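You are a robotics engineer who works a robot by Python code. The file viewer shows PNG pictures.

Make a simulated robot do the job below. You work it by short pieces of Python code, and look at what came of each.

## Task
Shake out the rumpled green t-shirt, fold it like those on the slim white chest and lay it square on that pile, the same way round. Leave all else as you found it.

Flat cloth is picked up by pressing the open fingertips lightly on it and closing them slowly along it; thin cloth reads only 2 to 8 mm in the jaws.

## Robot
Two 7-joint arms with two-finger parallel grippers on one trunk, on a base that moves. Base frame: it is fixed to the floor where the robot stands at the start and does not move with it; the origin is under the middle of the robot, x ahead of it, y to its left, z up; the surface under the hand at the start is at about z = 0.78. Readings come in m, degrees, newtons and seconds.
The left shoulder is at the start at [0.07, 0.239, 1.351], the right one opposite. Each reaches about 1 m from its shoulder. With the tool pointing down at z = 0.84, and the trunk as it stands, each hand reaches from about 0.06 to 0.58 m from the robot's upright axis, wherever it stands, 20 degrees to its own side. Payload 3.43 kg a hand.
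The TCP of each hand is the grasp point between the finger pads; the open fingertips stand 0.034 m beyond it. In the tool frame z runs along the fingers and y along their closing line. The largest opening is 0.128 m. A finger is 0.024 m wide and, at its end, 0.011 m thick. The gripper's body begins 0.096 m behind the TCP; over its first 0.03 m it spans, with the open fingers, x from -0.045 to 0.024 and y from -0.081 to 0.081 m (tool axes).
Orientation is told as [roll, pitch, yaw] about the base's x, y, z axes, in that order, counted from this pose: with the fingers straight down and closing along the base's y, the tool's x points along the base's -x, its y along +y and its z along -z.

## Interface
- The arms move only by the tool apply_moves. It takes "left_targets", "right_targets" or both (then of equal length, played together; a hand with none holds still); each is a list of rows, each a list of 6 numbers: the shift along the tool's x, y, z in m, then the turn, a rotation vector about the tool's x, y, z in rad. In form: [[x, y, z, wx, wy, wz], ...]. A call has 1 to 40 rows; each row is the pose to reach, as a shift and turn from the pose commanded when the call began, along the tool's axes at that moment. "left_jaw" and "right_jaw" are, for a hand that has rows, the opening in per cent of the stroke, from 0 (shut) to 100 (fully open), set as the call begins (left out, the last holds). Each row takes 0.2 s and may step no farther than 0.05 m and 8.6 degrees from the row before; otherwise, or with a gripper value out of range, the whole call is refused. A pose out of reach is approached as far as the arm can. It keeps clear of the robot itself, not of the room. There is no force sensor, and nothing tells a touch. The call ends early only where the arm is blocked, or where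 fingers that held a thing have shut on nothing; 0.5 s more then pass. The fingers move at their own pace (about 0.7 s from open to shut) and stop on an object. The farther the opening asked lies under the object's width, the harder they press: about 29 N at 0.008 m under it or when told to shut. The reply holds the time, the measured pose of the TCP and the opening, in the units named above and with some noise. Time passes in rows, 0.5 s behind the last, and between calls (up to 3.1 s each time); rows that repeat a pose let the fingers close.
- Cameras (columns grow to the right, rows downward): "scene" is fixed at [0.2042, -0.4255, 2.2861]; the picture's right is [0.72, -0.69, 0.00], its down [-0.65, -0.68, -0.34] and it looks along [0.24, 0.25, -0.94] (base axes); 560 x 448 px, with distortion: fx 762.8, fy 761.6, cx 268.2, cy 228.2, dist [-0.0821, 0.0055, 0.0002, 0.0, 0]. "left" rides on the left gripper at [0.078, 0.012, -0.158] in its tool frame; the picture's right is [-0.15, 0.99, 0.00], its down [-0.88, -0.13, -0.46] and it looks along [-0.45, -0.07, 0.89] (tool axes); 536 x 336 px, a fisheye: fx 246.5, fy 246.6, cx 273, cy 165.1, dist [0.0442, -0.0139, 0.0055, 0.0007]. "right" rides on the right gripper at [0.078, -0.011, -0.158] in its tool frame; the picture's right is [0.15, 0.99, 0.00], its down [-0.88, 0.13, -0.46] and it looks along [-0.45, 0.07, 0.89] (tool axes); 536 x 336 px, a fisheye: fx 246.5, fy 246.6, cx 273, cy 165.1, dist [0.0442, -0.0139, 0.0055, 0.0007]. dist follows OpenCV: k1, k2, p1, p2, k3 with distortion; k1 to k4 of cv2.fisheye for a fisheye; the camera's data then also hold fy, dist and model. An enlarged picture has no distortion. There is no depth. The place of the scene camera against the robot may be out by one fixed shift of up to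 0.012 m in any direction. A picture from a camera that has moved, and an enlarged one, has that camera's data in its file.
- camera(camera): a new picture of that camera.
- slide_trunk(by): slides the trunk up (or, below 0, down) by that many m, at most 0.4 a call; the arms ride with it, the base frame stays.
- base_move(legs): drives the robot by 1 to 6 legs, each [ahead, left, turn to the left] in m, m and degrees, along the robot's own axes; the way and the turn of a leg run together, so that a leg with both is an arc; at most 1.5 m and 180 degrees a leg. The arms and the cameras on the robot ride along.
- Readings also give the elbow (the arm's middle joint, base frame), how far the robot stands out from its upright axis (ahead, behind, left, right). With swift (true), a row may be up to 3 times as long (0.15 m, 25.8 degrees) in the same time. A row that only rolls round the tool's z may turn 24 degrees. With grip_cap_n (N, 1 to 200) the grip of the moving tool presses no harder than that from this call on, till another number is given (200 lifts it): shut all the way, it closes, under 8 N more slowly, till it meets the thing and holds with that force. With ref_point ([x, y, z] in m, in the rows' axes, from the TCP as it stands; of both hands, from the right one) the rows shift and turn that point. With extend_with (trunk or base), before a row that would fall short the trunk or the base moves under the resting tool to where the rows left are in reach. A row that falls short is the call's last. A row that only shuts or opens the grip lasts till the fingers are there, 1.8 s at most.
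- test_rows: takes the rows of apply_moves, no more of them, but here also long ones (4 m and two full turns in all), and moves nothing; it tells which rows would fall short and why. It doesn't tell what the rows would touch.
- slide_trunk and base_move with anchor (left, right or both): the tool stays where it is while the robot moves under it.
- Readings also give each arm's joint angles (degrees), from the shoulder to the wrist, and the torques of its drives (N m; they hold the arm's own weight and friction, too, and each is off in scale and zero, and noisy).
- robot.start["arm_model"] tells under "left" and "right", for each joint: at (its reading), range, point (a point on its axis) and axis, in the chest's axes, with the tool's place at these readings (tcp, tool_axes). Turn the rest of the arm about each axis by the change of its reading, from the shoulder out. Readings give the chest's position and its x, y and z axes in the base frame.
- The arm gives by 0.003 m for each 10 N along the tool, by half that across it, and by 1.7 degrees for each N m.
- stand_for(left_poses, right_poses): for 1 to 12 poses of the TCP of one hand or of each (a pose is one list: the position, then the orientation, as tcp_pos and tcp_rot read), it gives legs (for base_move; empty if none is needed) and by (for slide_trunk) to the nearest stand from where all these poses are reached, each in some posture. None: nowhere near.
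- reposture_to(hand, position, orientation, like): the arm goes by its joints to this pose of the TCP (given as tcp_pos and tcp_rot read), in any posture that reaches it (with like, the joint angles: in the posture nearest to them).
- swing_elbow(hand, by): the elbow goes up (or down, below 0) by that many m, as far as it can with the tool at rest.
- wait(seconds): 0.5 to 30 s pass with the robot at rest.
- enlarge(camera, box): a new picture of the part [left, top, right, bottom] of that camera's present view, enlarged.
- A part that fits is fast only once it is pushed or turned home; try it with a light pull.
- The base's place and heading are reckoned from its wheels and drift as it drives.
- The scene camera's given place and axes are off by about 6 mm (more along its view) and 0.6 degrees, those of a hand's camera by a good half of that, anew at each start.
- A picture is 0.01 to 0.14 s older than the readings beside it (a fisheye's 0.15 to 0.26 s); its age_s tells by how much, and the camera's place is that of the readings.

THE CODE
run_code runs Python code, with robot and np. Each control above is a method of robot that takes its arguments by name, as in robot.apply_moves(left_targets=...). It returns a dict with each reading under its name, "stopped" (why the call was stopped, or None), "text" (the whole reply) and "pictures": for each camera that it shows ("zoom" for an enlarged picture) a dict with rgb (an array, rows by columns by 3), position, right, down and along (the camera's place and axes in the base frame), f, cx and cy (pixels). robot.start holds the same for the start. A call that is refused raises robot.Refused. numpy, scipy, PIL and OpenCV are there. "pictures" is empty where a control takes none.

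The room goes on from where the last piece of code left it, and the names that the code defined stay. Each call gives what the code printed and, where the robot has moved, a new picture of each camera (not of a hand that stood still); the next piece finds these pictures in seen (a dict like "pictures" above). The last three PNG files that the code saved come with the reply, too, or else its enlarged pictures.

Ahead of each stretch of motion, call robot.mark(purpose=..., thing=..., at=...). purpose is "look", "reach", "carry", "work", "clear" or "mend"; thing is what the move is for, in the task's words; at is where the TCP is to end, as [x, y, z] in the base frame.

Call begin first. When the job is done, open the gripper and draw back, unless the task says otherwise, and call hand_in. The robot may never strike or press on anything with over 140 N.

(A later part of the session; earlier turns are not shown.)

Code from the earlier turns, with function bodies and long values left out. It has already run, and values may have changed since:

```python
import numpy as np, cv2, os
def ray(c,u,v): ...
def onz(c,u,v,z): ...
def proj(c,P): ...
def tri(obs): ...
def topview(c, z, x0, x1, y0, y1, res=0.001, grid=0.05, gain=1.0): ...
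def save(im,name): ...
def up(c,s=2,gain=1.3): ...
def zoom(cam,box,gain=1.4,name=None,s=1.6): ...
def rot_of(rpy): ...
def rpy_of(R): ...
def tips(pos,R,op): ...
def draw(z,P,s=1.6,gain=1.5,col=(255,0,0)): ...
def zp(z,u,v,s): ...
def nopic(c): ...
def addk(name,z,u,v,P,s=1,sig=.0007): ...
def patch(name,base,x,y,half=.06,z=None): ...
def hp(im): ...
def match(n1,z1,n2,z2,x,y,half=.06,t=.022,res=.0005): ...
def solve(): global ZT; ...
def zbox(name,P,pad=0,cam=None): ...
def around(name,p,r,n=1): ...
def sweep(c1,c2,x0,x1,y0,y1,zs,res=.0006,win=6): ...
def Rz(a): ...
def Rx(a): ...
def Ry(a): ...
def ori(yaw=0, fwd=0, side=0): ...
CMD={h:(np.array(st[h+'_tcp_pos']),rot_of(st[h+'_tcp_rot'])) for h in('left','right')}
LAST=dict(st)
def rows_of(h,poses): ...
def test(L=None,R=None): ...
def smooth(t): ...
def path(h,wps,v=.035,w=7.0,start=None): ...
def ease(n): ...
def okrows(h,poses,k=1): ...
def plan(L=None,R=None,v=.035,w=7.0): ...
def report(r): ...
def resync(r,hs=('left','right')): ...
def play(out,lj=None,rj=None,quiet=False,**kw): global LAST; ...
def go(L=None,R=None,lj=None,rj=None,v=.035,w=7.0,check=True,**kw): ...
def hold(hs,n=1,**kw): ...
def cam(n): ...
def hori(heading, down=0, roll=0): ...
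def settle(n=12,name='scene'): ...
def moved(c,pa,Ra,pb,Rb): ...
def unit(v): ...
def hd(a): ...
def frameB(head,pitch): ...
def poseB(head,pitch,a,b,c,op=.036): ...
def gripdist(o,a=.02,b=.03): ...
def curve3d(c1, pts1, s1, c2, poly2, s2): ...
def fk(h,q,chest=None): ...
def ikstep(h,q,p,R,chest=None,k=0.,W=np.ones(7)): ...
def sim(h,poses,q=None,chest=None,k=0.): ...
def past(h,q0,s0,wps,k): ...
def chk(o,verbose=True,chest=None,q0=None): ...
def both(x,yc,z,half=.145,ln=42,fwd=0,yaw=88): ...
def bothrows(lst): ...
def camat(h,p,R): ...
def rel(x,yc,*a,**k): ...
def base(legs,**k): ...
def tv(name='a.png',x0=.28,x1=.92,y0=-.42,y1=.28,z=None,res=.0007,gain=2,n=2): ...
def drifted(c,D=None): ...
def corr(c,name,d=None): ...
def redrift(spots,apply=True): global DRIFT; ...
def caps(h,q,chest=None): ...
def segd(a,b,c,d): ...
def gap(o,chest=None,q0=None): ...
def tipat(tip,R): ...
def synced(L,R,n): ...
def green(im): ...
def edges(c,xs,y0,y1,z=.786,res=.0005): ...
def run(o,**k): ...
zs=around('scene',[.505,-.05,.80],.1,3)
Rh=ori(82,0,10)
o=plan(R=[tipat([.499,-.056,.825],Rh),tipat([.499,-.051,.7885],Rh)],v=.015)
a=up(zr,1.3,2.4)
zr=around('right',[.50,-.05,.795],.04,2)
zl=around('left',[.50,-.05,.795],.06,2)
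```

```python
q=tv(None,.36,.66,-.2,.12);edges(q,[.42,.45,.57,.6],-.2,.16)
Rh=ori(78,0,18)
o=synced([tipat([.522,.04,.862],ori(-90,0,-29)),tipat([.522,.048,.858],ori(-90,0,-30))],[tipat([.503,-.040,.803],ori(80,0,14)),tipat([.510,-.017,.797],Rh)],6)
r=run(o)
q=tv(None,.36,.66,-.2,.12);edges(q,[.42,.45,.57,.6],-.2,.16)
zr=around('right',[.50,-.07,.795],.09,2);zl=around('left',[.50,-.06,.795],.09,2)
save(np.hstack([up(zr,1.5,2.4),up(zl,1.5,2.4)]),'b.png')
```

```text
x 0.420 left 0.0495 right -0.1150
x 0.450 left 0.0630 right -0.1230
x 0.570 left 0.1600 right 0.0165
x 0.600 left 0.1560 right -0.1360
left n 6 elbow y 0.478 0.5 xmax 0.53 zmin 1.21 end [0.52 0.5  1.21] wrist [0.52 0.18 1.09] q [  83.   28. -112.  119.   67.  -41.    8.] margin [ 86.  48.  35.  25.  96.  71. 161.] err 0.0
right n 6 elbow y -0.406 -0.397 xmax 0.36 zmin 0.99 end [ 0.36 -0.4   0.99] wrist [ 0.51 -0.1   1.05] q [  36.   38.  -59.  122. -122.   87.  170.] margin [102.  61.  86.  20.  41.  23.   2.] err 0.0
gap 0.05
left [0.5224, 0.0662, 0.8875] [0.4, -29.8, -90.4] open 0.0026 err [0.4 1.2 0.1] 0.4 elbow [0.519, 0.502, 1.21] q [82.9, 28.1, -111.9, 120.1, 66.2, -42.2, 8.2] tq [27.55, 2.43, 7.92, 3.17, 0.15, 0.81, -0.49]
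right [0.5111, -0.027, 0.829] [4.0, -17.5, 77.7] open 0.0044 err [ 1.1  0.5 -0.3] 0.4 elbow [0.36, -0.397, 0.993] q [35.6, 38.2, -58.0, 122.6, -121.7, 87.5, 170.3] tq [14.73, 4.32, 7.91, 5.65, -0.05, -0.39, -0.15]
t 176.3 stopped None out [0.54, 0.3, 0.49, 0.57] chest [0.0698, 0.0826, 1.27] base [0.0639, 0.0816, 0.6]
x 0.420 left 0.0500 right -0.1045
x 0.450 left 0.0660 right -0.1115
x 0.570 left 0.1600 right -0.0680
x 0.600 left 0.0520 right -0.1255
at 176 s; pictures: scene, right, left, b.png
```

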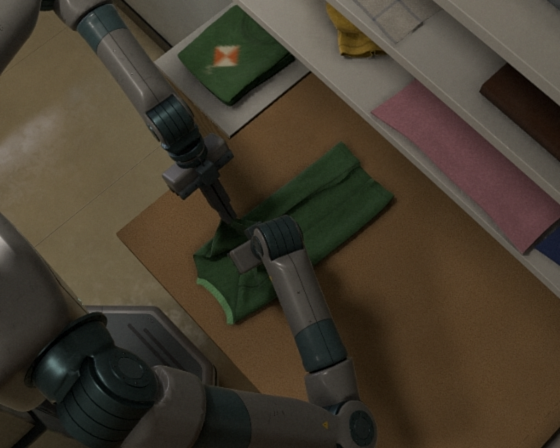

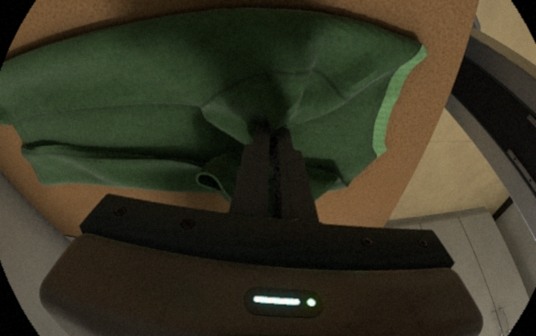

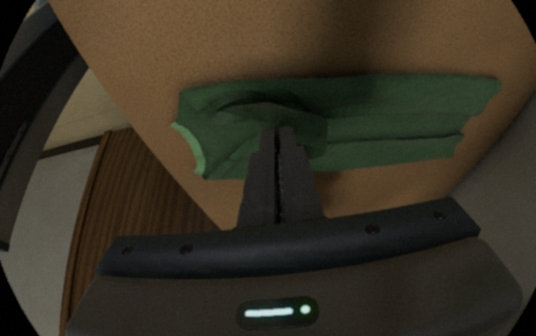

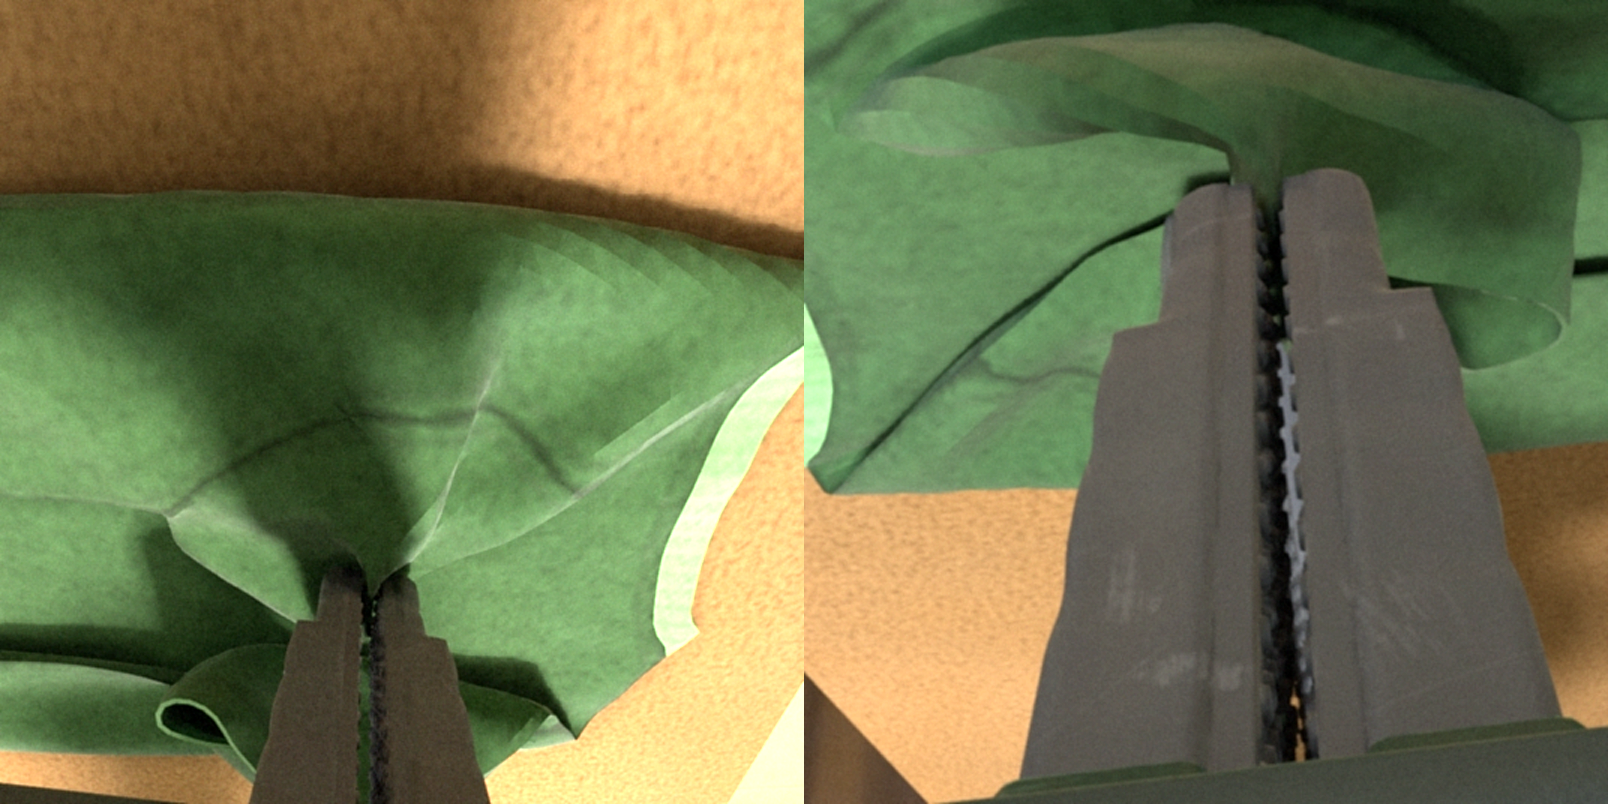

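```python
cy,cz,rad=-.123,.788,.086
arc=lambda a,x,s:tipat([x,cy+rad*np.cos(np.radians(a)),cz+rad*np.sin(np.radians(a))],ori(78,0,s))
o=synced(None,[tipat([.507,-.042,.835],ori(78,0,16)),arc(65,.503,14),arc(95,.502,14),arc(62,.503,14),arc(32,.505,16),arc(7,.506,18)],16)
r=run(o)
q=tv(None,.36,.86,-.2,.12);edges(q,[.42,.45,.57,.6,.65,.7,.75,.8],-.2,.16)
cr=cam('right');edges(cr,[.42,.45,.48,.51,.54,.57,.6,.65],-.2,.16)
zr=around('right',[.50,-.07,.795],.09,2);zl=around('left',[.50,-.06,.795],.09,2)
save(np.hstack([up(zr,1.5,2.4),up(zl,1.5,2.4)]),'b.png')
```

```text
right n 16 elbow y -0.478 -0.398 xmax 0.36 zmin 1.0 end [ 0.34 -0.41  1.  ] wrist [ 0.51 -0.12  1.06] q [  34.   40.  -56.  123. -121.   87.  168.] margin [100.  61.  89.  14.  43.  21.   0.] err 0.0
gap 0.05
left [0.5226, 0.0661, 0.8875] [0.4, -29.8, -90.4] open 0.0026 err [0.6 1.1 0.1] 0.4 elbow [0.519, 0.502, 1.21] q [82.8, 28.1, -112.0, 120.1, 66.2, -42.2, 8.1] tq [27.96, 1.4, 7.95, 3.22, 0.23, 0.84, -0.41]
right [0.5067, -0.0479, 0.8304] [3.9, -17.6, 77.7] open 0.0044 err [ 0.7  0.2 -0.4] 0.3 elbow [0.346, -0.414, 0.999] q [34.1, 41.0, -56.3, 123.8, -120.8, 86.8, 168.6] tq [14.97, 6.16, 8.48, 5.58, 0.18, -0.28, -0.14]
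t 180.1 stopped None out [0.54, 0.3, 0.49, 0.58] chest [0.0697, 0.0824, 1.2706] base [0.0639, 0.0816, 0.6]
x 0.420 left 0.0490 right -0.1145
x 0.450 left 0.0660 right -0.1210
x 0.570 left 0.1600 right -0.0955
x 0.600 left 0.0520 right -0.1370
x 0.650 left 0.0480 right -0.1380
x 0.700 left 0.0430 right -0.1390
x 0.750 left 0.0390 right -0.1390
x 0.800 left 0.0360 right -0.1320
x 0.420 left 0.0385 right -0.1140
x 0.450 left 0.0675 right -0.1205
x 0.480 left -0.0070 right -0.1255
x 0.510 left 0.0905 right -0.1290
x 0.540 left 0.0040 right -0.1310
x 0.570 left 0.1585 right -0.1340
x 0.600 left 0.0585 right -0.1355
x 0.650 left 0.1490 right -0.1370
at 180 s; pictures: scene, right, b.png
```

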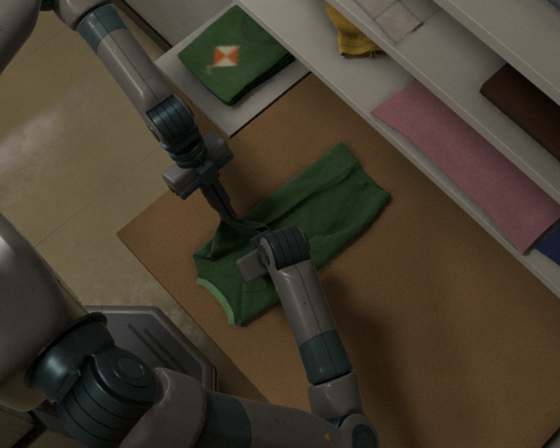

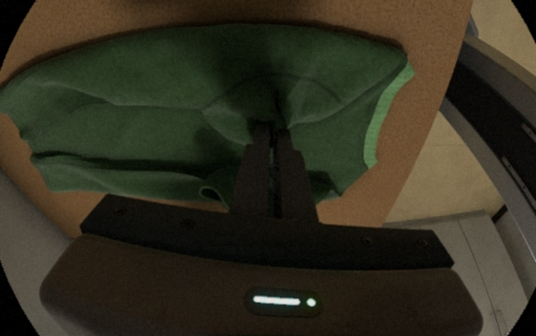

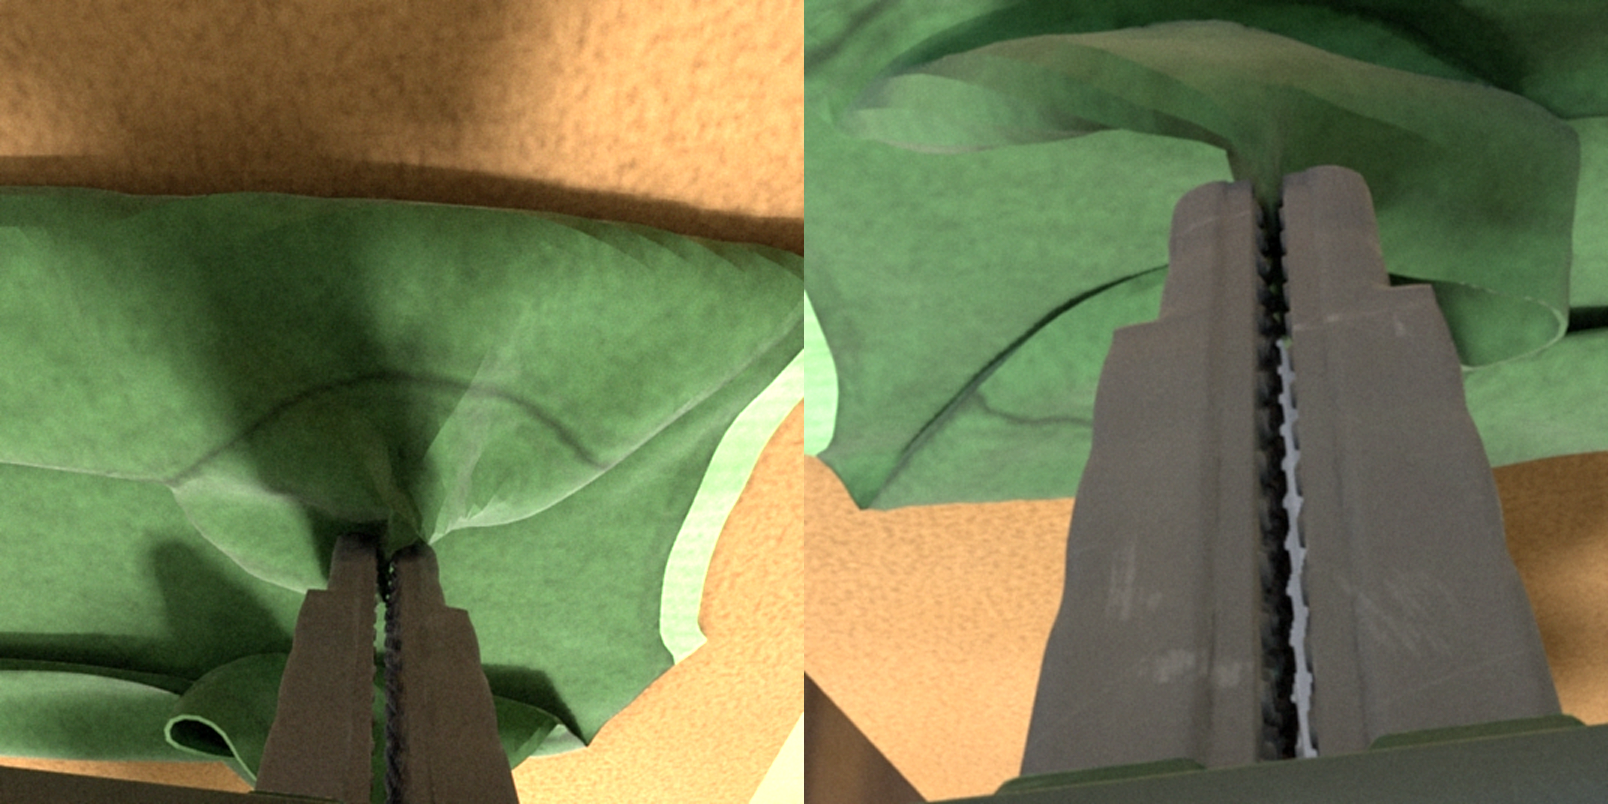

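```python
r=run(plan(R=[tipat([.506,-.037,.789],ori(78,0,14))],v=.012),quiet=True)
r=hold(['right'],1,rj=.034,quiet=True)
o=plan(R=[tipat([.508,-.045,.83],ori(76,0,16)),tipat([.62,-.12,.86],ori(80,0,18))],v=.025)
r=run(o)
q=tv('a.png',.34,.88,-.2,.15,gain=2.4)
zs=around('scene',[.505,-.05,.80],.1,3);save(up(zs,1.6,2.6),'b.png')
```

```text
right n 1 elbow y -0.399 -0.399 xmax 0.35 zmin 0.99 end [ 0.35 -0.4   0.99] wrist [ 0.51 -0.1   1.05] q [  35.   38.  -59.  122. -123.   90.  170.] margin [101.  61.  88.  22.  41.  25.   2.] err 0.0
gap 0.07
right n 8 elbow y -0.428 -0.403 xmax 0.38 zmin 1.0 end [ 0.38 -0.43  1.04] wrist [ 0.62 -0.2   1.12] q [  43.   42.  -47.  107. -108.   92.  149.] margin [101.  62.  90.  19.  43.  21.   1.] err 0.0
gap 0.06
left [0.5225, 0.0658, 0.8876] [0.4, -29.8, -90.4] open 0.0026 err [0.5 0.8 0.2] 0.4 elbow [0.519, 0.502, 1.21] q [82.8, 28.1, -111.9, 120.1, 66.1, -42.2, 8.2] tq [27.35, 1.63, 7.33, 3.62, 0.15, 0.85, -0.5]
right [0.6207, -0.1304, 0.8925] [3.2, -17.8, 79.8] open 0.0344 err [0.7 0.1 0.2] 0.3 elbow [0.379, -0.433, 1.05] q [43.3, 44.0, -47.5, 108.7, -107.4, 90.7, 150.4] tq [19.45, 7.0, 9.56, 4.34, 0.07, -0.32, -0.11]
t 188.0 stopped None out [0.62, 0.3, 0.49, 0.61] chest [0.0701, 0.0822, 1.2706] base [0.0639, 0.0816, 0.6]
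at 188 s; pictures: scene, right, a.png, b.png
```

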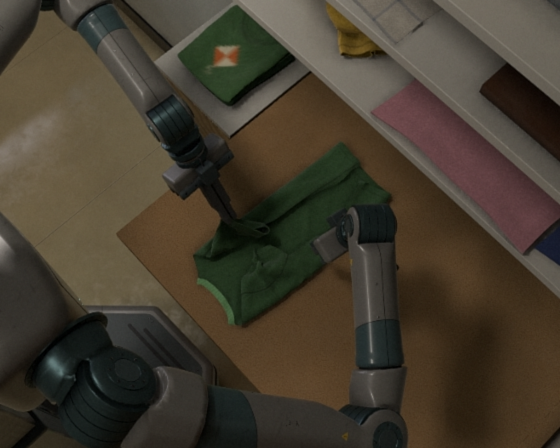

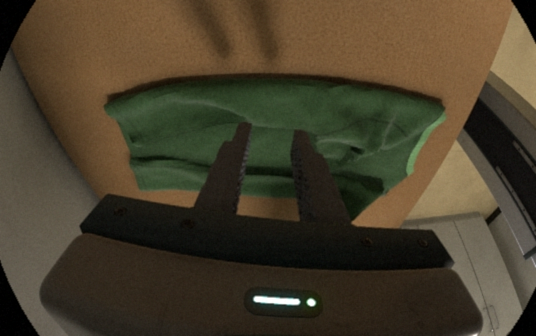

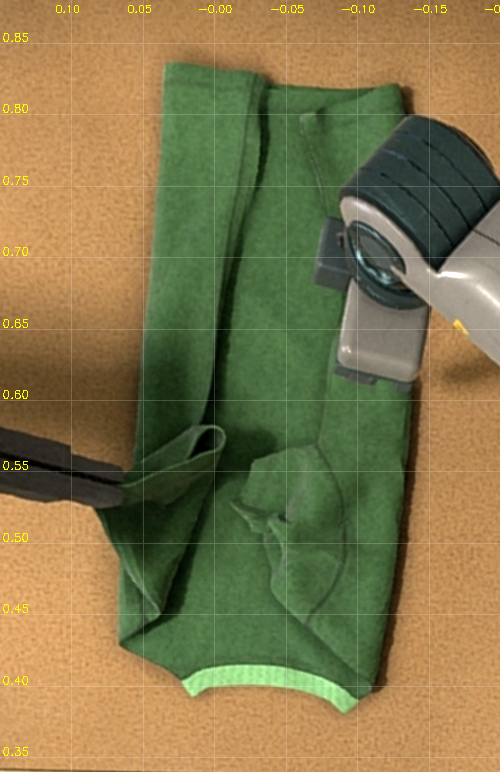

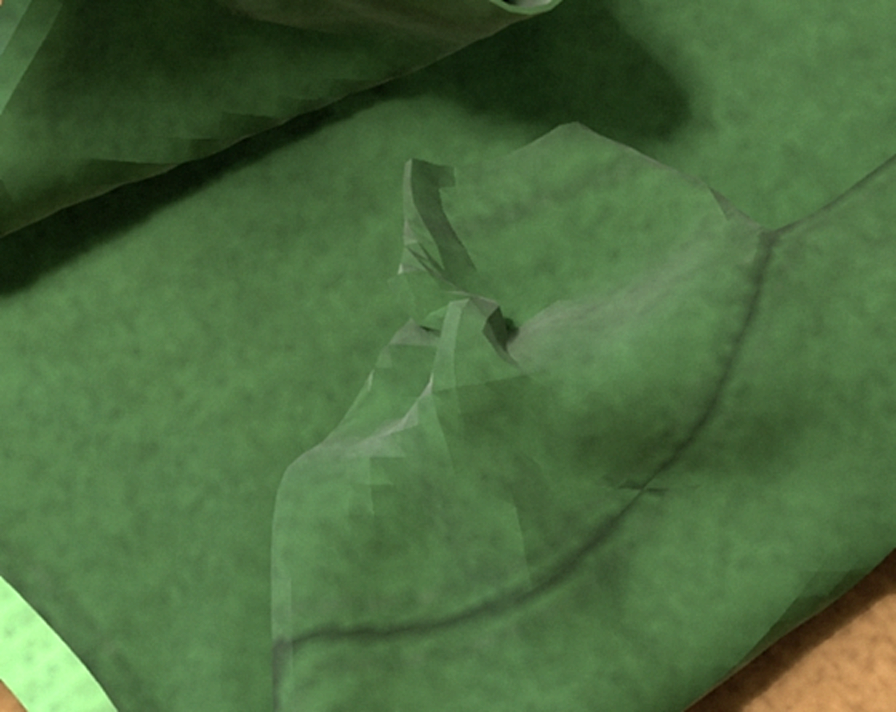

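```python
Lh=ori(-90,0,-16)
o=synced([tipat([.52,.018,.882],ori(-90,0,-26)),tipat([.518,-.03,.862],ori(-90,0,-21)),tipat([.516,-.055,.833],ori(-90,0,-18)),tipat([.516,-.062,.812],Lh)],
         [tipat([.71,-.125,.865],ori(83,0,16)),tipat([.80,-.112,.84],ori(86,0,10))],11)
r=run(o)
cl=cam('left');cr=cam('right');q=tv(None,.34,.88,-.2,.17)
save(np.hstack([topview(c,.786,.34,.88,-.2,.15,.0007,.05,g) for c,g in((q,2.2),(cl,2),(cr,2))]),'a.png')
print('scene');edges(q,np.arange(.42,.83,.04),-.2,.16)
zs=around('scene',[.505,-.05,.80],.1,3);save(up(zs,1.6,2.6),'b.png')
```

```text
left n 11 elbow y 0.323 0.493 xmax 0.56 zmin 1.2 end [0.56 0.32 1.2 ] wrist [0.52 0.01 1.07] q [  82.    4. -113.  103.   71.  -54.   16.] margin [ 84.  27.  34.  24.  93.  61. 156.] err 0.0
right n 11 elbow y -0.427 -0.305 xmax 0.5 zmin 1.05 end [ 0.5  -0.3   1.09] wrist [ 0.8  -0.16  1.11] q [  61.   24.  -56.   64. -115.   91.  125.] margin [109.  47.  91.  38.  49.  22.  24.] err 0.0
gap 0.1
left [0.5162, -0.0521, 0.8445] [0.2, -16.0, -90.3] open 0.0026 err [ 0.2  0.5 -0.2] 0.3 elbow [0.557, 0.3241, 1.202] q [82.4, 3.5, -113.6, 104.1, 70.6, -53.6, 16.6] tq [28.77, 0.08, 7.79, 2.5, 0.17, 0.41, -0.53]
right [0.8007, -0.118, 0.8733] [0.8, -10.0, 86.2] open 0.0344 err [ 0.7 -0.1 -0.2] 0.3 elbow [0.495, -0.31, 1.09] q [60.3, 25.2, -55.5, 66.2, -114.4, 90.9, 125.7] tq [28.11, 2.11, 8.64, 4.76, -0.06, 0.01, -0.13]
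t 190.7 stopped None out [0.8, 0.3, 0.31, 0.49] chest [0.0709, 0.0815, 1.2715] base [0.0639, 0.0816, 0.6]
scene
x 0.420 left 0.0485 right -0.1155
x 0.460 left 0.0580 right -0.1225
x 0.500 left 0.0060 right -0.1285
x 0.540 left 0.0800 right -0.1335
x 0.580 left 0.0950 right -0.1360
x 0.620 left 0.1475 right -0.1390
x 0.660 left 0.0465 right -0.1395
x 0.700 left 0.0425 right -0.1405
x 0.740 left 0.0400 right -0.1400
x 0.780 left 0.0365 right -0.1345
x 0.820 left 0.0350 right -0.1220
at 191 s; pictures: scene, right, left, a.png, b.png
```

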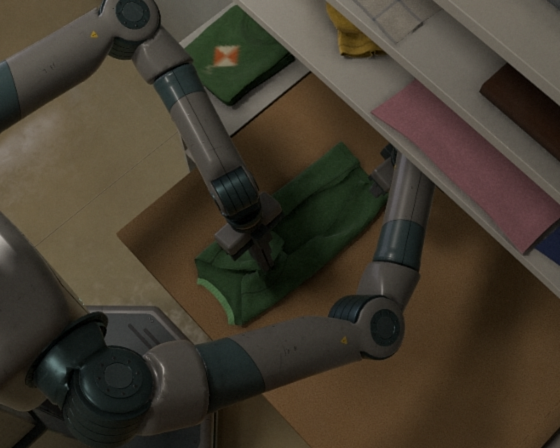

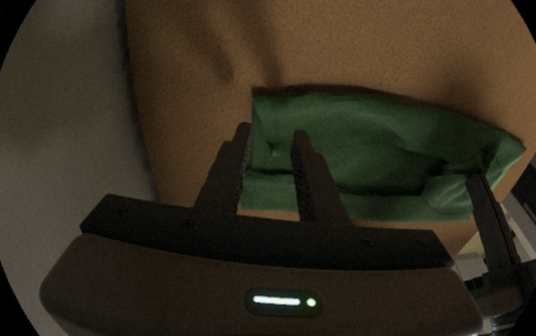

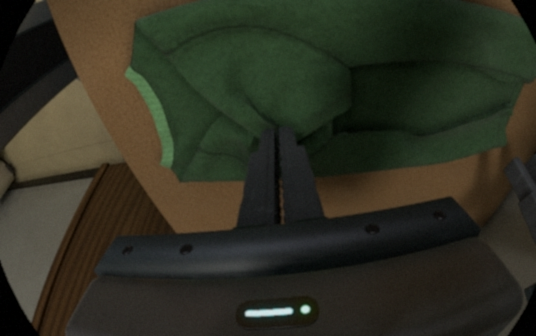

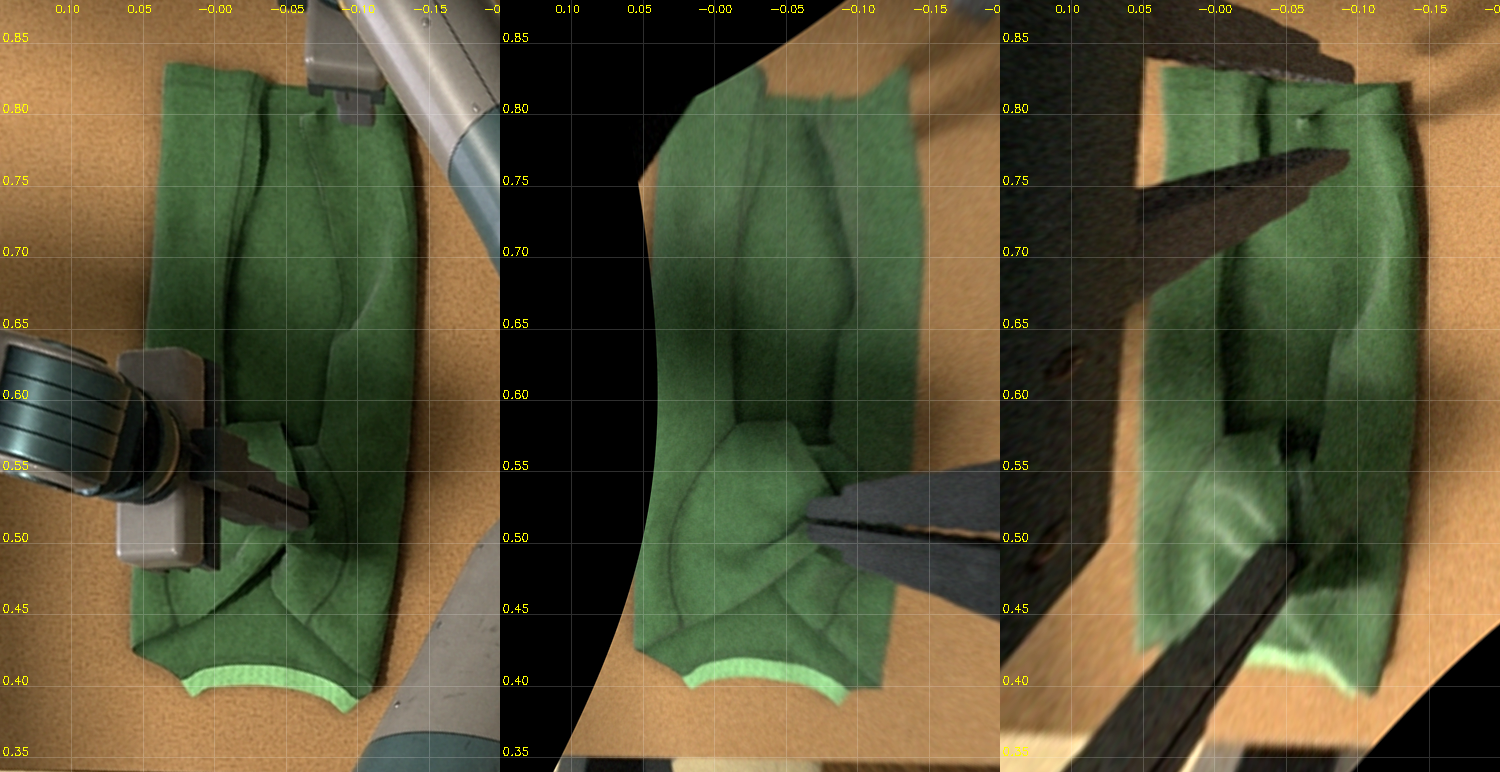

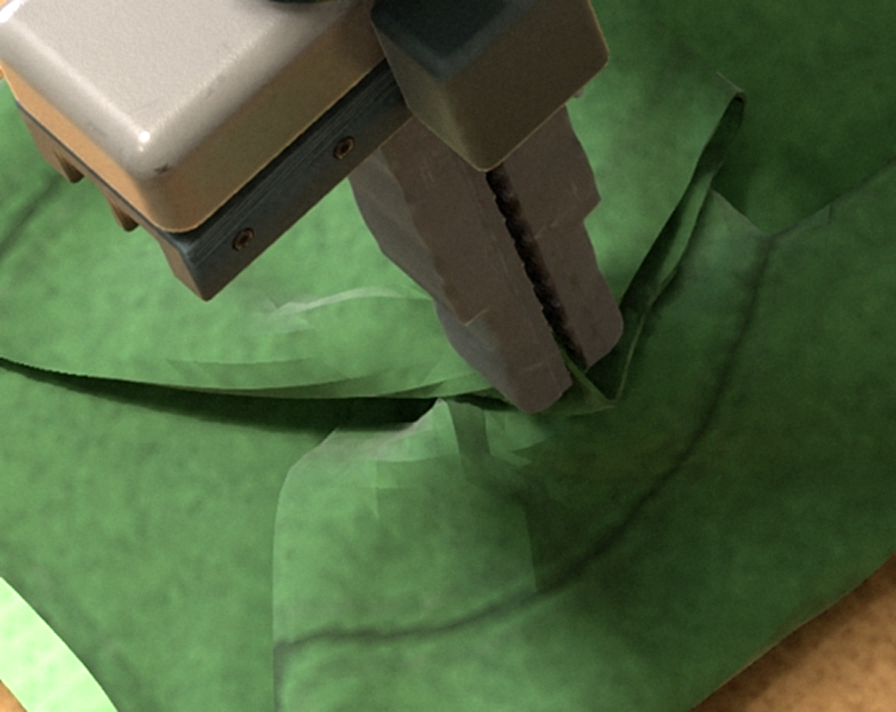

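```python
r=run(plan(L=[tipat([.516,-.063,.797],Lh)],v=.012),quiet=True)
r=hold(['left'],1,lj=.034,quiet=True)
Lh=ori(-93,0,-10)
robot.mark(purpose='reach',thing='hem corners of the green t-shirt',at=[.822,.017,.82])
o=plan(L=[tipat([.522,-.055,.84],ori(-90,0,-16)),tipat([.68,-.0,.86],ori(-91,0,-15)),tipat([.818,.016,.835],Lh)],v=.03)
r=run(o)
zl=around('left',[.82,.015,.785],.05,3);zr=around('right',[.81,-.11,.785],.05,3)
save(np.hstack([up(zl,1.5,2.4),up(zr,1.5,2.4)]),'b.png')
save(np.hstack([topview(c,.787,.76,.86,-.15,.06,.0003,.01,2.4) for c in(cam('left'),cam('right'))]),'c.png')
```

```text
left n 2 elbow y 0.319 0.321 xmax 0.56 zmin 1.19 end [0.56 0.32 1.19] wrist [0.52 0.01 1.06] q [  81.    4. -114.  102.   70.  -53.   16.] margin [ 89.  27.  33.  41.  93.  62. 156.] err 0.0
gap 0.12
left n 12 elbow y 0.251 0.369 xmax 0.56 zmin 1.19 end [0.55 0.25 1.19] wrist [0.82 0.06 1.1 ] q [  80.   -5. -105.   35.  104.  -68.  -55.] margin [ 83.  18.  34.  33.  60.  47. 117.] err 0.0
gap 0.08
left [0.8179, 0.0217, 0.8689] [0.7, -10.0, -93.2] open 0.0337 err [-0.1 -0.2  0.4] 0.2 elbow [0.55, 0.26, 1.191] q [80.0, -4.7, -102.7, 37.8, 100.9, -67.9, -53.0] tq [36.09, -0.02, 4.88, 0.7, 0.29, 0.42, -0.46]
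right [0.8009, -0.1176, 0.8733] [0.7, -10.0, 86.3] open 0.0344 err [ 0.9  0.3 -0.2] 0.4 elbow [0.495, -0.311, 1.09] q [60.3, 25.3, -55.5, 66.5, -114.4, 91.0, 125.8] tq [27.46, 1.97, 8.76, 4.94, -0.01, -0.08, -0.23]
t 195.8 stopped None out [0.82, 0.3, 0.3, 0.49] chest [0.0717, 0.0817, 1.2714] base [0.0639, 0.0816, 0.6]
at 196 s; pictures: scene, left, b.png, c.png
```

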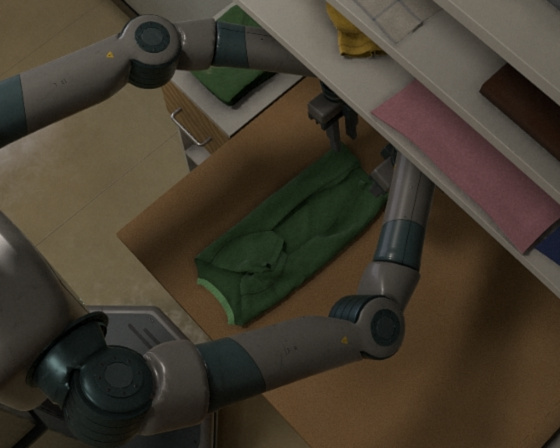

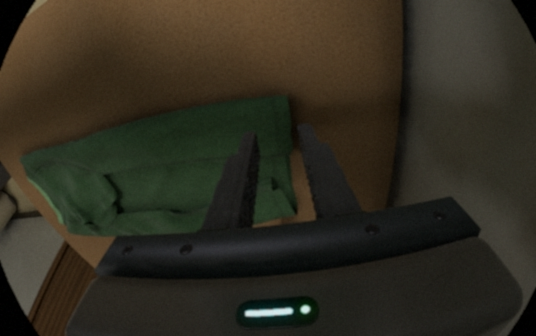

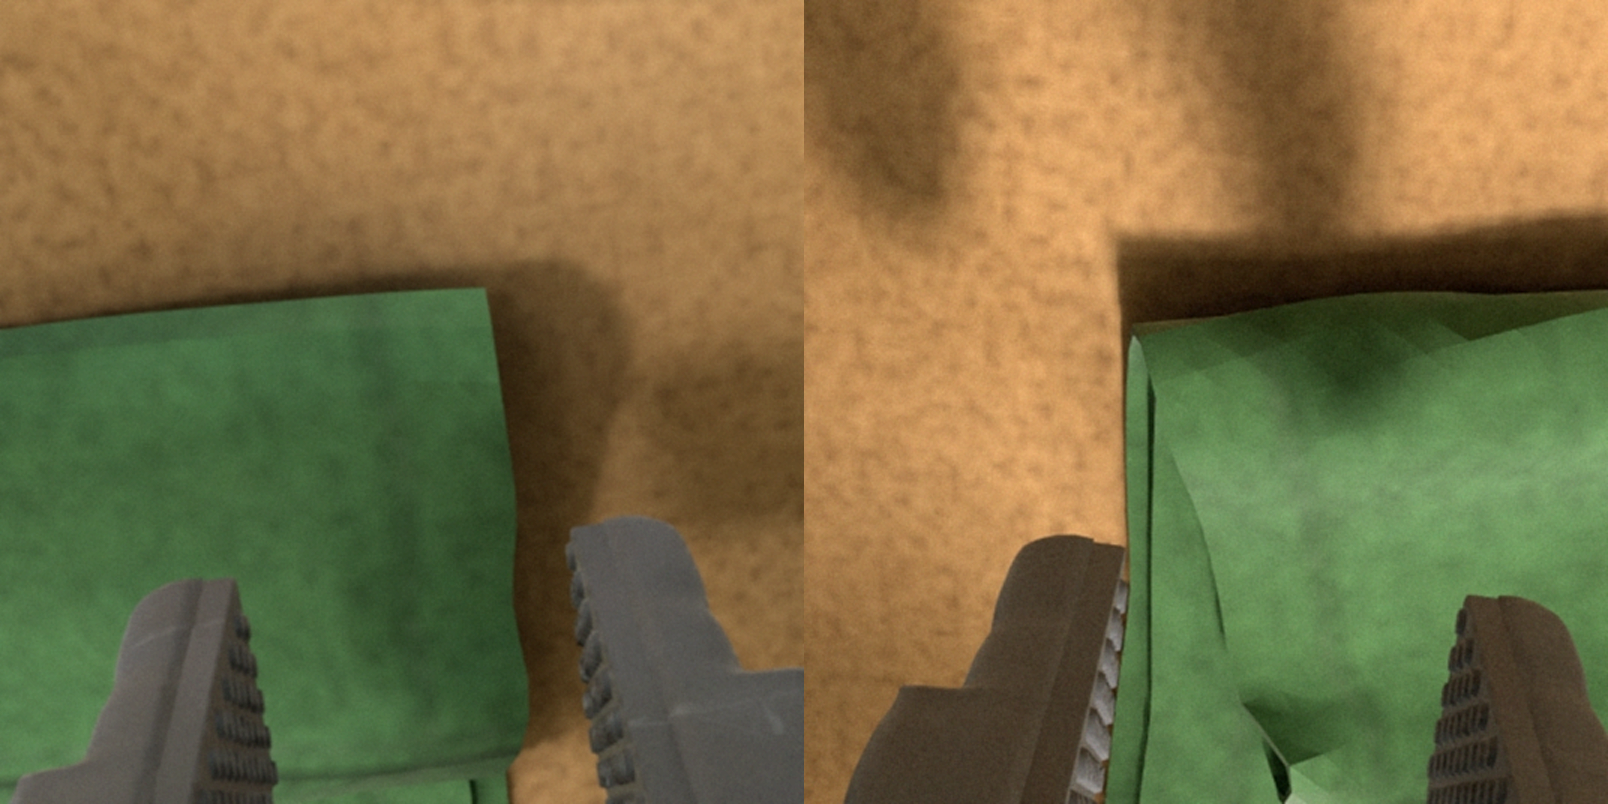

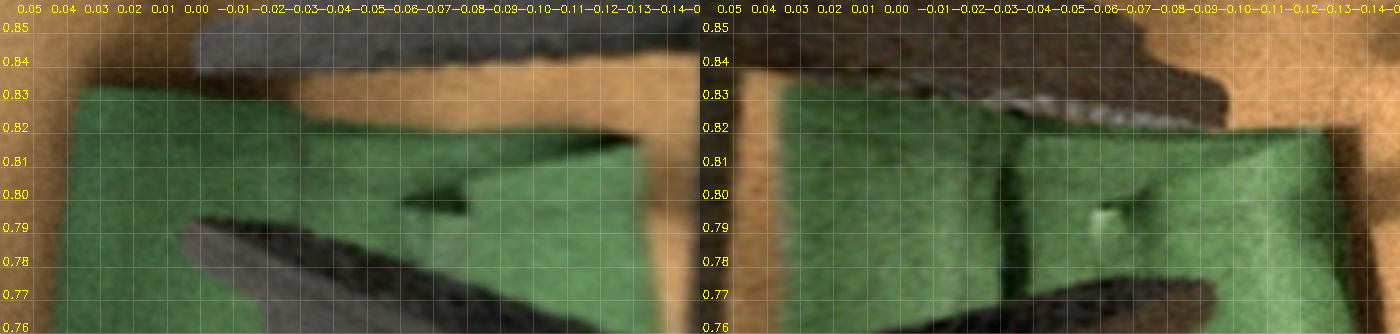

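```python
def lowest(p,R,op):
    T=tips(p,R,op);return T[:4,2].min(),T[4:,2].min()
Lh=ori(-93,-5,-8);Rh=ori(87,-5,8)
for dz in(0,-.04,-.07):
    ch=np.array(LAST['chest position'])+[0,0,dz]
    o=plan(L=[tipat([.819,.018,.784],Lh)],R=[tipat([.808,-.112,.784],Rh)],v=.01)
    print(dz);q0=chk(o,chest=ch);print(gap(o,ch))
print(lowest(*tipat([.819,.018,.784],Lh),.036),lowest(*tipat([.808,-.112,.784],Rh),.036))
```

```text
0
left n 6 elbow y 0.182 0.244 xmax 0.55 zmin 1.15 end [0.52 0.18 1.15] wrist [0.82 0.06 1.05] q [ 72. -15. -88.  12.  90. -74. -68.] margin [ 91.   8.  45.  10.  60.  41. 104.] err 0.015
right n 6 elbow y -0.302 -0.256 xmax 0.51 zmin 1.09 end [ 0.51 -0.26  1.09] wrist [ 0.83 -0.15  1.05] q [  61.   17.  -58.   47. -115.   88.  116.] margin [109.  40.  89.  45.  49.  25.  48.] err 0.0
[0.07 0.07 0.07 0.07 0.07 0.07]
-0.04
left n 6 elbow y 0.187 0.261 xmax 0.56 zmin 1.13 end [0.53 0.19 1.13] wrist [0.83 0.06 1.05] q [ 76. -14. -93.  14.  96. -77. -66.] margin [ 88.   9.  45.  12.  60.  38. 106.] err 0.0071
right n 6 elbow y -0.309 -0.269 xmax 0.51 zmin 1.06 end [ 0.51 -0.27  1.06] wrist [ 0.83 -0.15  1.05] q [  63.   19.  -58.   52. -114.   92.  119.] margin [107.  42.  89.  50.  50.  21.  46.] err 0.0
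[0.07 0.07 0.07 0.07 0.07 0.07]
-0.07
left n 6 elbow y 0.178 0.269 xmax 0.56 zmin 1.12 end [0.53 0.18 1.12] wrist [0.84 0.06 1.05] q [  79.  -15. -100.   11.  105.  -79.  -67.] margin [ 85.   8.  46.   9.  59.  36. 105.] err 0.0017
right n 6 elbow y -0.312 -0.276 xmax 0.52 zmin 1.04 end [ 0.52 -0.28  1.04] wrist [ 0.83 -0.15  1.05] q [  65.   20.  -57.   55. -113.   95.  121.] margin [105.  43.  90.  53.  51.  18.  44.] err 0.0
[0.07 0.07 0.07 0.07 0.07 0.07]
(np.float64(0.7837198661113679), np.float64(0.7799701939663386)) (np.float64(0.7796588167209375), np.float64(0.7840905566660488))
at 196 s; pictures: none, as the robot has not moved
```

```python
r=base([[.03,-.04,0]],anchor='both')
zl=around('left',[.82,.015,.785],.05,2);zr=around('right',[.81,-.11,.785],.05,2)
save(np.hstack([topview(c,.787,.78,.86,y0,y0+.08,.0002,.01,2.4) for c,y0 in((zl,-.025),(zr,-.15))]),'c.png')
o=plan(L=[tipat([.819,.018,.784],Lh)],R=[tipat([.808,-.112,.784],Rh)],v=.01);chk(o);print(gap(o),test(o['left'],o['right'])['text'])
M2=redrift([(.87,.05,'left'),(.8,.08,'left'),(.72,.085,'left'),(.8,-.18,'right'),(.72,-.18,'right'),(.86,-.17,'right')])
```

```text
left [0.8181, 0.0237, 0.8704] [0.7, -10.0, -93.2] open 0.0337 err [0. 0. 0.] 0.0 elbow [0.589, 0.298, 1.208] q [82.9, 5.4, -106.0, 57.5, 99.4, -64.0, -43.5] tq [34.52, 0.38, 8.16, 0.22, 0.33, 0.27, -0.6]
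right [0.8013, -0.1159, 0.8735] [0.7, -9.9, 86.3] open 0.0344 err [0. 0. 0.] 0.0 elbow [0.519, -0.347, 1.075] q [58.2, 25.0, -56.1, 75.1, -115.3, 92.4, 133.7] tq [26.37, 1.62, 9.17, 4.64, 0.08, -0.22, -0.21]
t 197.6 stopped None out [0.79, 0.3, 0.33, 0.48] chest [0.1025, 0.0441, 1.2699] base [0.0941, 0.0471, 0.6]
left n 6 elbow y 0.238 0.29 xmax 0.59 zmin 1.16 end [0.58 0.24 1.16] wrist [0.84 0.06 1.05] q [  76.   -2. -105.   37.  103.  -69.  -55.] margin [ 88.  21.  41.  35.  61.  46. 117.] err 0.0
right n 6 elbow y -0.339 -0.304 xmax 0.53 zmin 1.07 end [ 0.53 -0.3   1.07] wrist [ 0.83 -0.15  1.05] q [  59.   19.  -59.   58. -116.   90.  125.] margin [111.  42.  88.  56.  48.  23.  40.] err 0.0
[0.07 0.07 0.07 0.07 0.07 0.07] every row is in reach
0.87 0.05 left 0.15 [-13.   6.   0.]
0.8 0.08 left 0.89 [1.5 2.  0. ]
0.72 0.085 left 0.94 [2.5 2.  0. ]
0.8 -0.18 right 0.17 [22.  17.5  0. ]
0.72 -0.18 right 0.95 [1. 2. 0.]
0.86 -0.17 right 0.16 [-16. -12.   0.]
drift [ 0.0017  0.0056 -0.1572] res [ 0.4 -0.1 -0.6  0.1  0.2  0.1 -0.3]
at 198 s; pictures: scene, c.png
```

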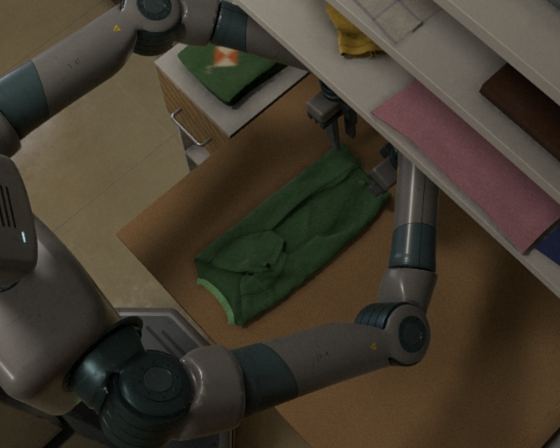

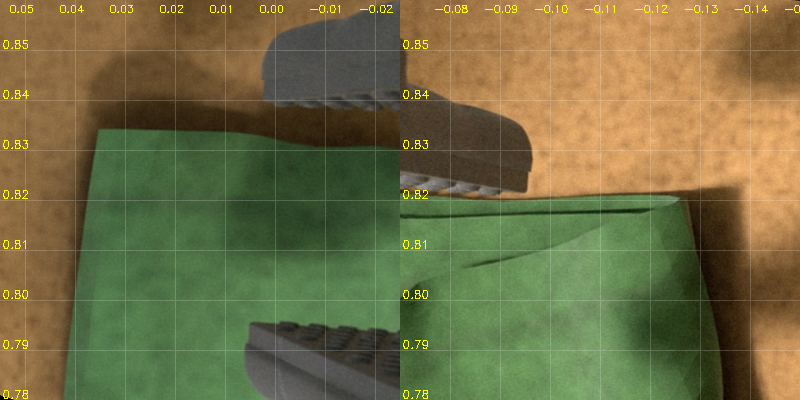

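```python
Lh=ori(-92,-5,-8);Rh=ori(89,-5,8)
o=plan(L=[tipat([.821,.019,.80],Lh),tipat([.821,.019,.7832],Lh)],R=[tipat([.8085,-.113,.80],Rh),tipat([.8085,-.113,.7832],Rh)],v=.013)
r=run(o,lj=.036,rj=.036)
zl=around('left',[.82,.015,.785],.04,1);zr=around('right',[.81,-.11,.785],.04,1)
save(np.hstack([up(zl,1.4,2.4),up(zr,1.4,2.4)]),'b.png')
```

```text
left n 5 elbow y 0.235 0.286 xmax 0.59 zmin 1.16 end [0.58 0.24 1.16] wrist [0.84 0.06 1.05] q [  76.   -2. -105.   36.  103.  -69.  -55.] margin [ 89.  21.  41.  34.  60.  45. 117.] err 0.0
right n 5 elbow y -0.336 -0.304 xmax 0.53 zmin 1.07 end [ 0.53 -0.3   1.07] wrist [ 0.83 -0.15  1.05] q [  59.   19.  -59.   58. -116.   90.  123.] margin [111.  42.  88.  56.  48.  23.  41.] err 0.0
gap 0.07
left [0.8252, 0.0234, 0.8164] [-4.6, -8.3, -91.5] open 0.0366 err [ 1.3 -0.3 -0.3] 0.3 elbow [0.577, 0.241, 1.161] q [76.3, -2.2, -103.9, 37.6, 101.9, -69.4, -54.5] tq [34.06, -0.75, 4.55, -0.01, 0.18, 0.5, -0.54]
right [0.8118, -0.1181, 0.8177] [5.4, -7.8, 88.1] open 0.0348 err [ 0.4 -0.4  1. ] 0.3 elbow [0.53, -0.31, 1.07] q [58.6, 19.9, -58.9, 60.5, -115.4, 90.3, 124.4] tq [26.13, 0.66, 7.46, 3.97, -0.09, -0.1, -0.19]
t 199.7 stopped None out [0.81, 0.3, 0.3, 0.45] chest [0.1022, 0.0438, 1.2699] base [0.094, 0.0471, 0.6]
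at 200 s; pictures: scene, right, left, b.png
```

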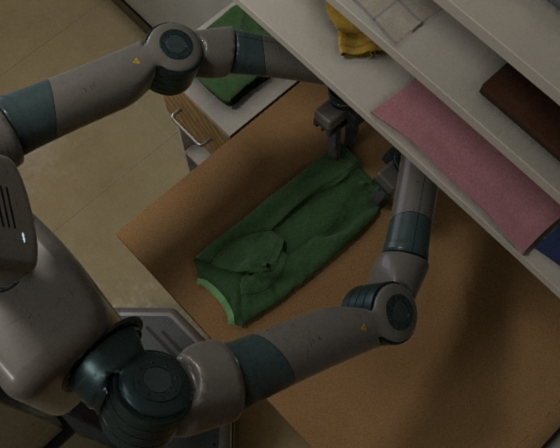

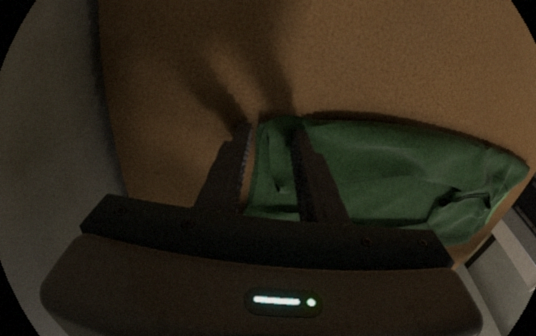

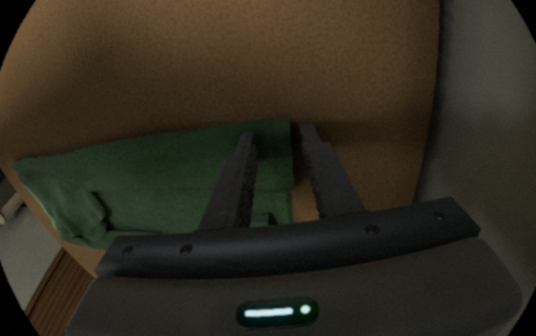

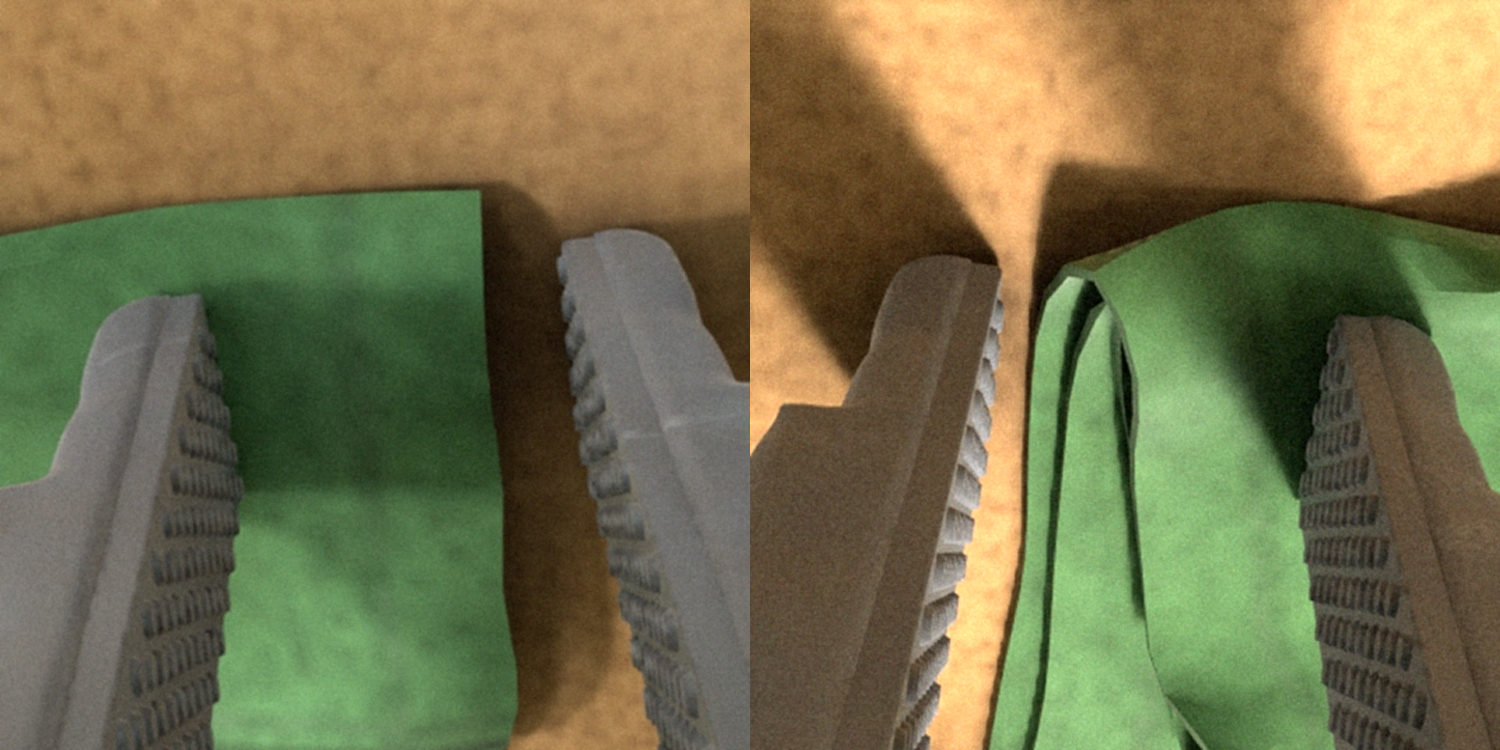

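```python
p,R=CMD['right'];pl,Rl=CMD['left']
ds=[.001,.003,.0055,.008,.0105,.0125,.014,.0145]
o={'right':[(p+[-d,0,-.0006],R) for d in ds],'left':[(pl+[-d,0,-.0018],Rl) for d in ds]}
r=play(o,lj=0,rj=0,grip_cap_n=7)
r=hold(['left','right'],1,lj=0,rj=0,grip_cap_n=25)
zl=around('left',[.805,.015,.79],.045,2);zr=around('right',[.795,-.11,.79],.045,2)
save(np.hstack([up(zl,1.4,2.4),up(zr,1.4,2.4)]),'b.png')
q=tv('a.png',.34,.88,-.2,.15,gain=2.4)
```

```text
left [0.8102, 0.0239, 0.8167] [-4.5, -8.1, -91.3] open 0.0044 err [0.8 0.2 1.8] 0.3 elbow [0.58, 0.261, 1.165] q [76.9, 0.6, -104.5, 45.2, 100.2, -68.1, -49.4] tq [31.11, -0.77, 4.62, 0.78, 0.29, 0.17, -0.45]
right [0.7969, -0.1171, 0.8185] [5.0, -8.0, 88.3] open 0.0037 err [-0.   0.6  2.4] 0.2 elbow [0.522, -0.323, 1.063] q [57.1, 21.7, -58.8, 65.6, -115.4, 90.8, 127.0] tq [23.39, 2.65, 7.41, 3.45, -0.34, 0.09, -0.24]
t 202.0 stopped None out [0.79, 0.3, 0.3, 0.46] chest [0.1015, 0.044, 1.27] base [0.094, 0.0471, 0.6]
left [0.8103, 0.0238, 0.8168] [-4.5, -8.2, -91.3] open 0.003 err [0.9 0.1 1.9] 0.3 elbow [0.58, 0.261, 1.165] q [76.9, 0.5, -104.4, 45.2, 100.2, -68.1, -49.4] tq [31.82, -0.97, 5.35, 0.91, 0.34, 0.32, -0.51]
right [0.797, -0.1174, 0.8184] [5.2, -8.1, 88.2] open 0.0037 err [0.1 0.3 2.3] 0.2 elbow [0.522, -0.323, 1.063] q [57.1, 21.7, -58.8, 65.4, -115.2, 90.8, 126.8] tq [23.84, 2.2, 7.06, 3.32, -0.41, 0.06, -0.15]
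t 202.5 stopped None out [0.79, 0.3, 0.3, 0.46] chest [0.1014, 0.0441, 1.2699] base [0.094, 0.0471, 0.6]
at 203 s; pictures: scene, right, left, b.png, a.png
```

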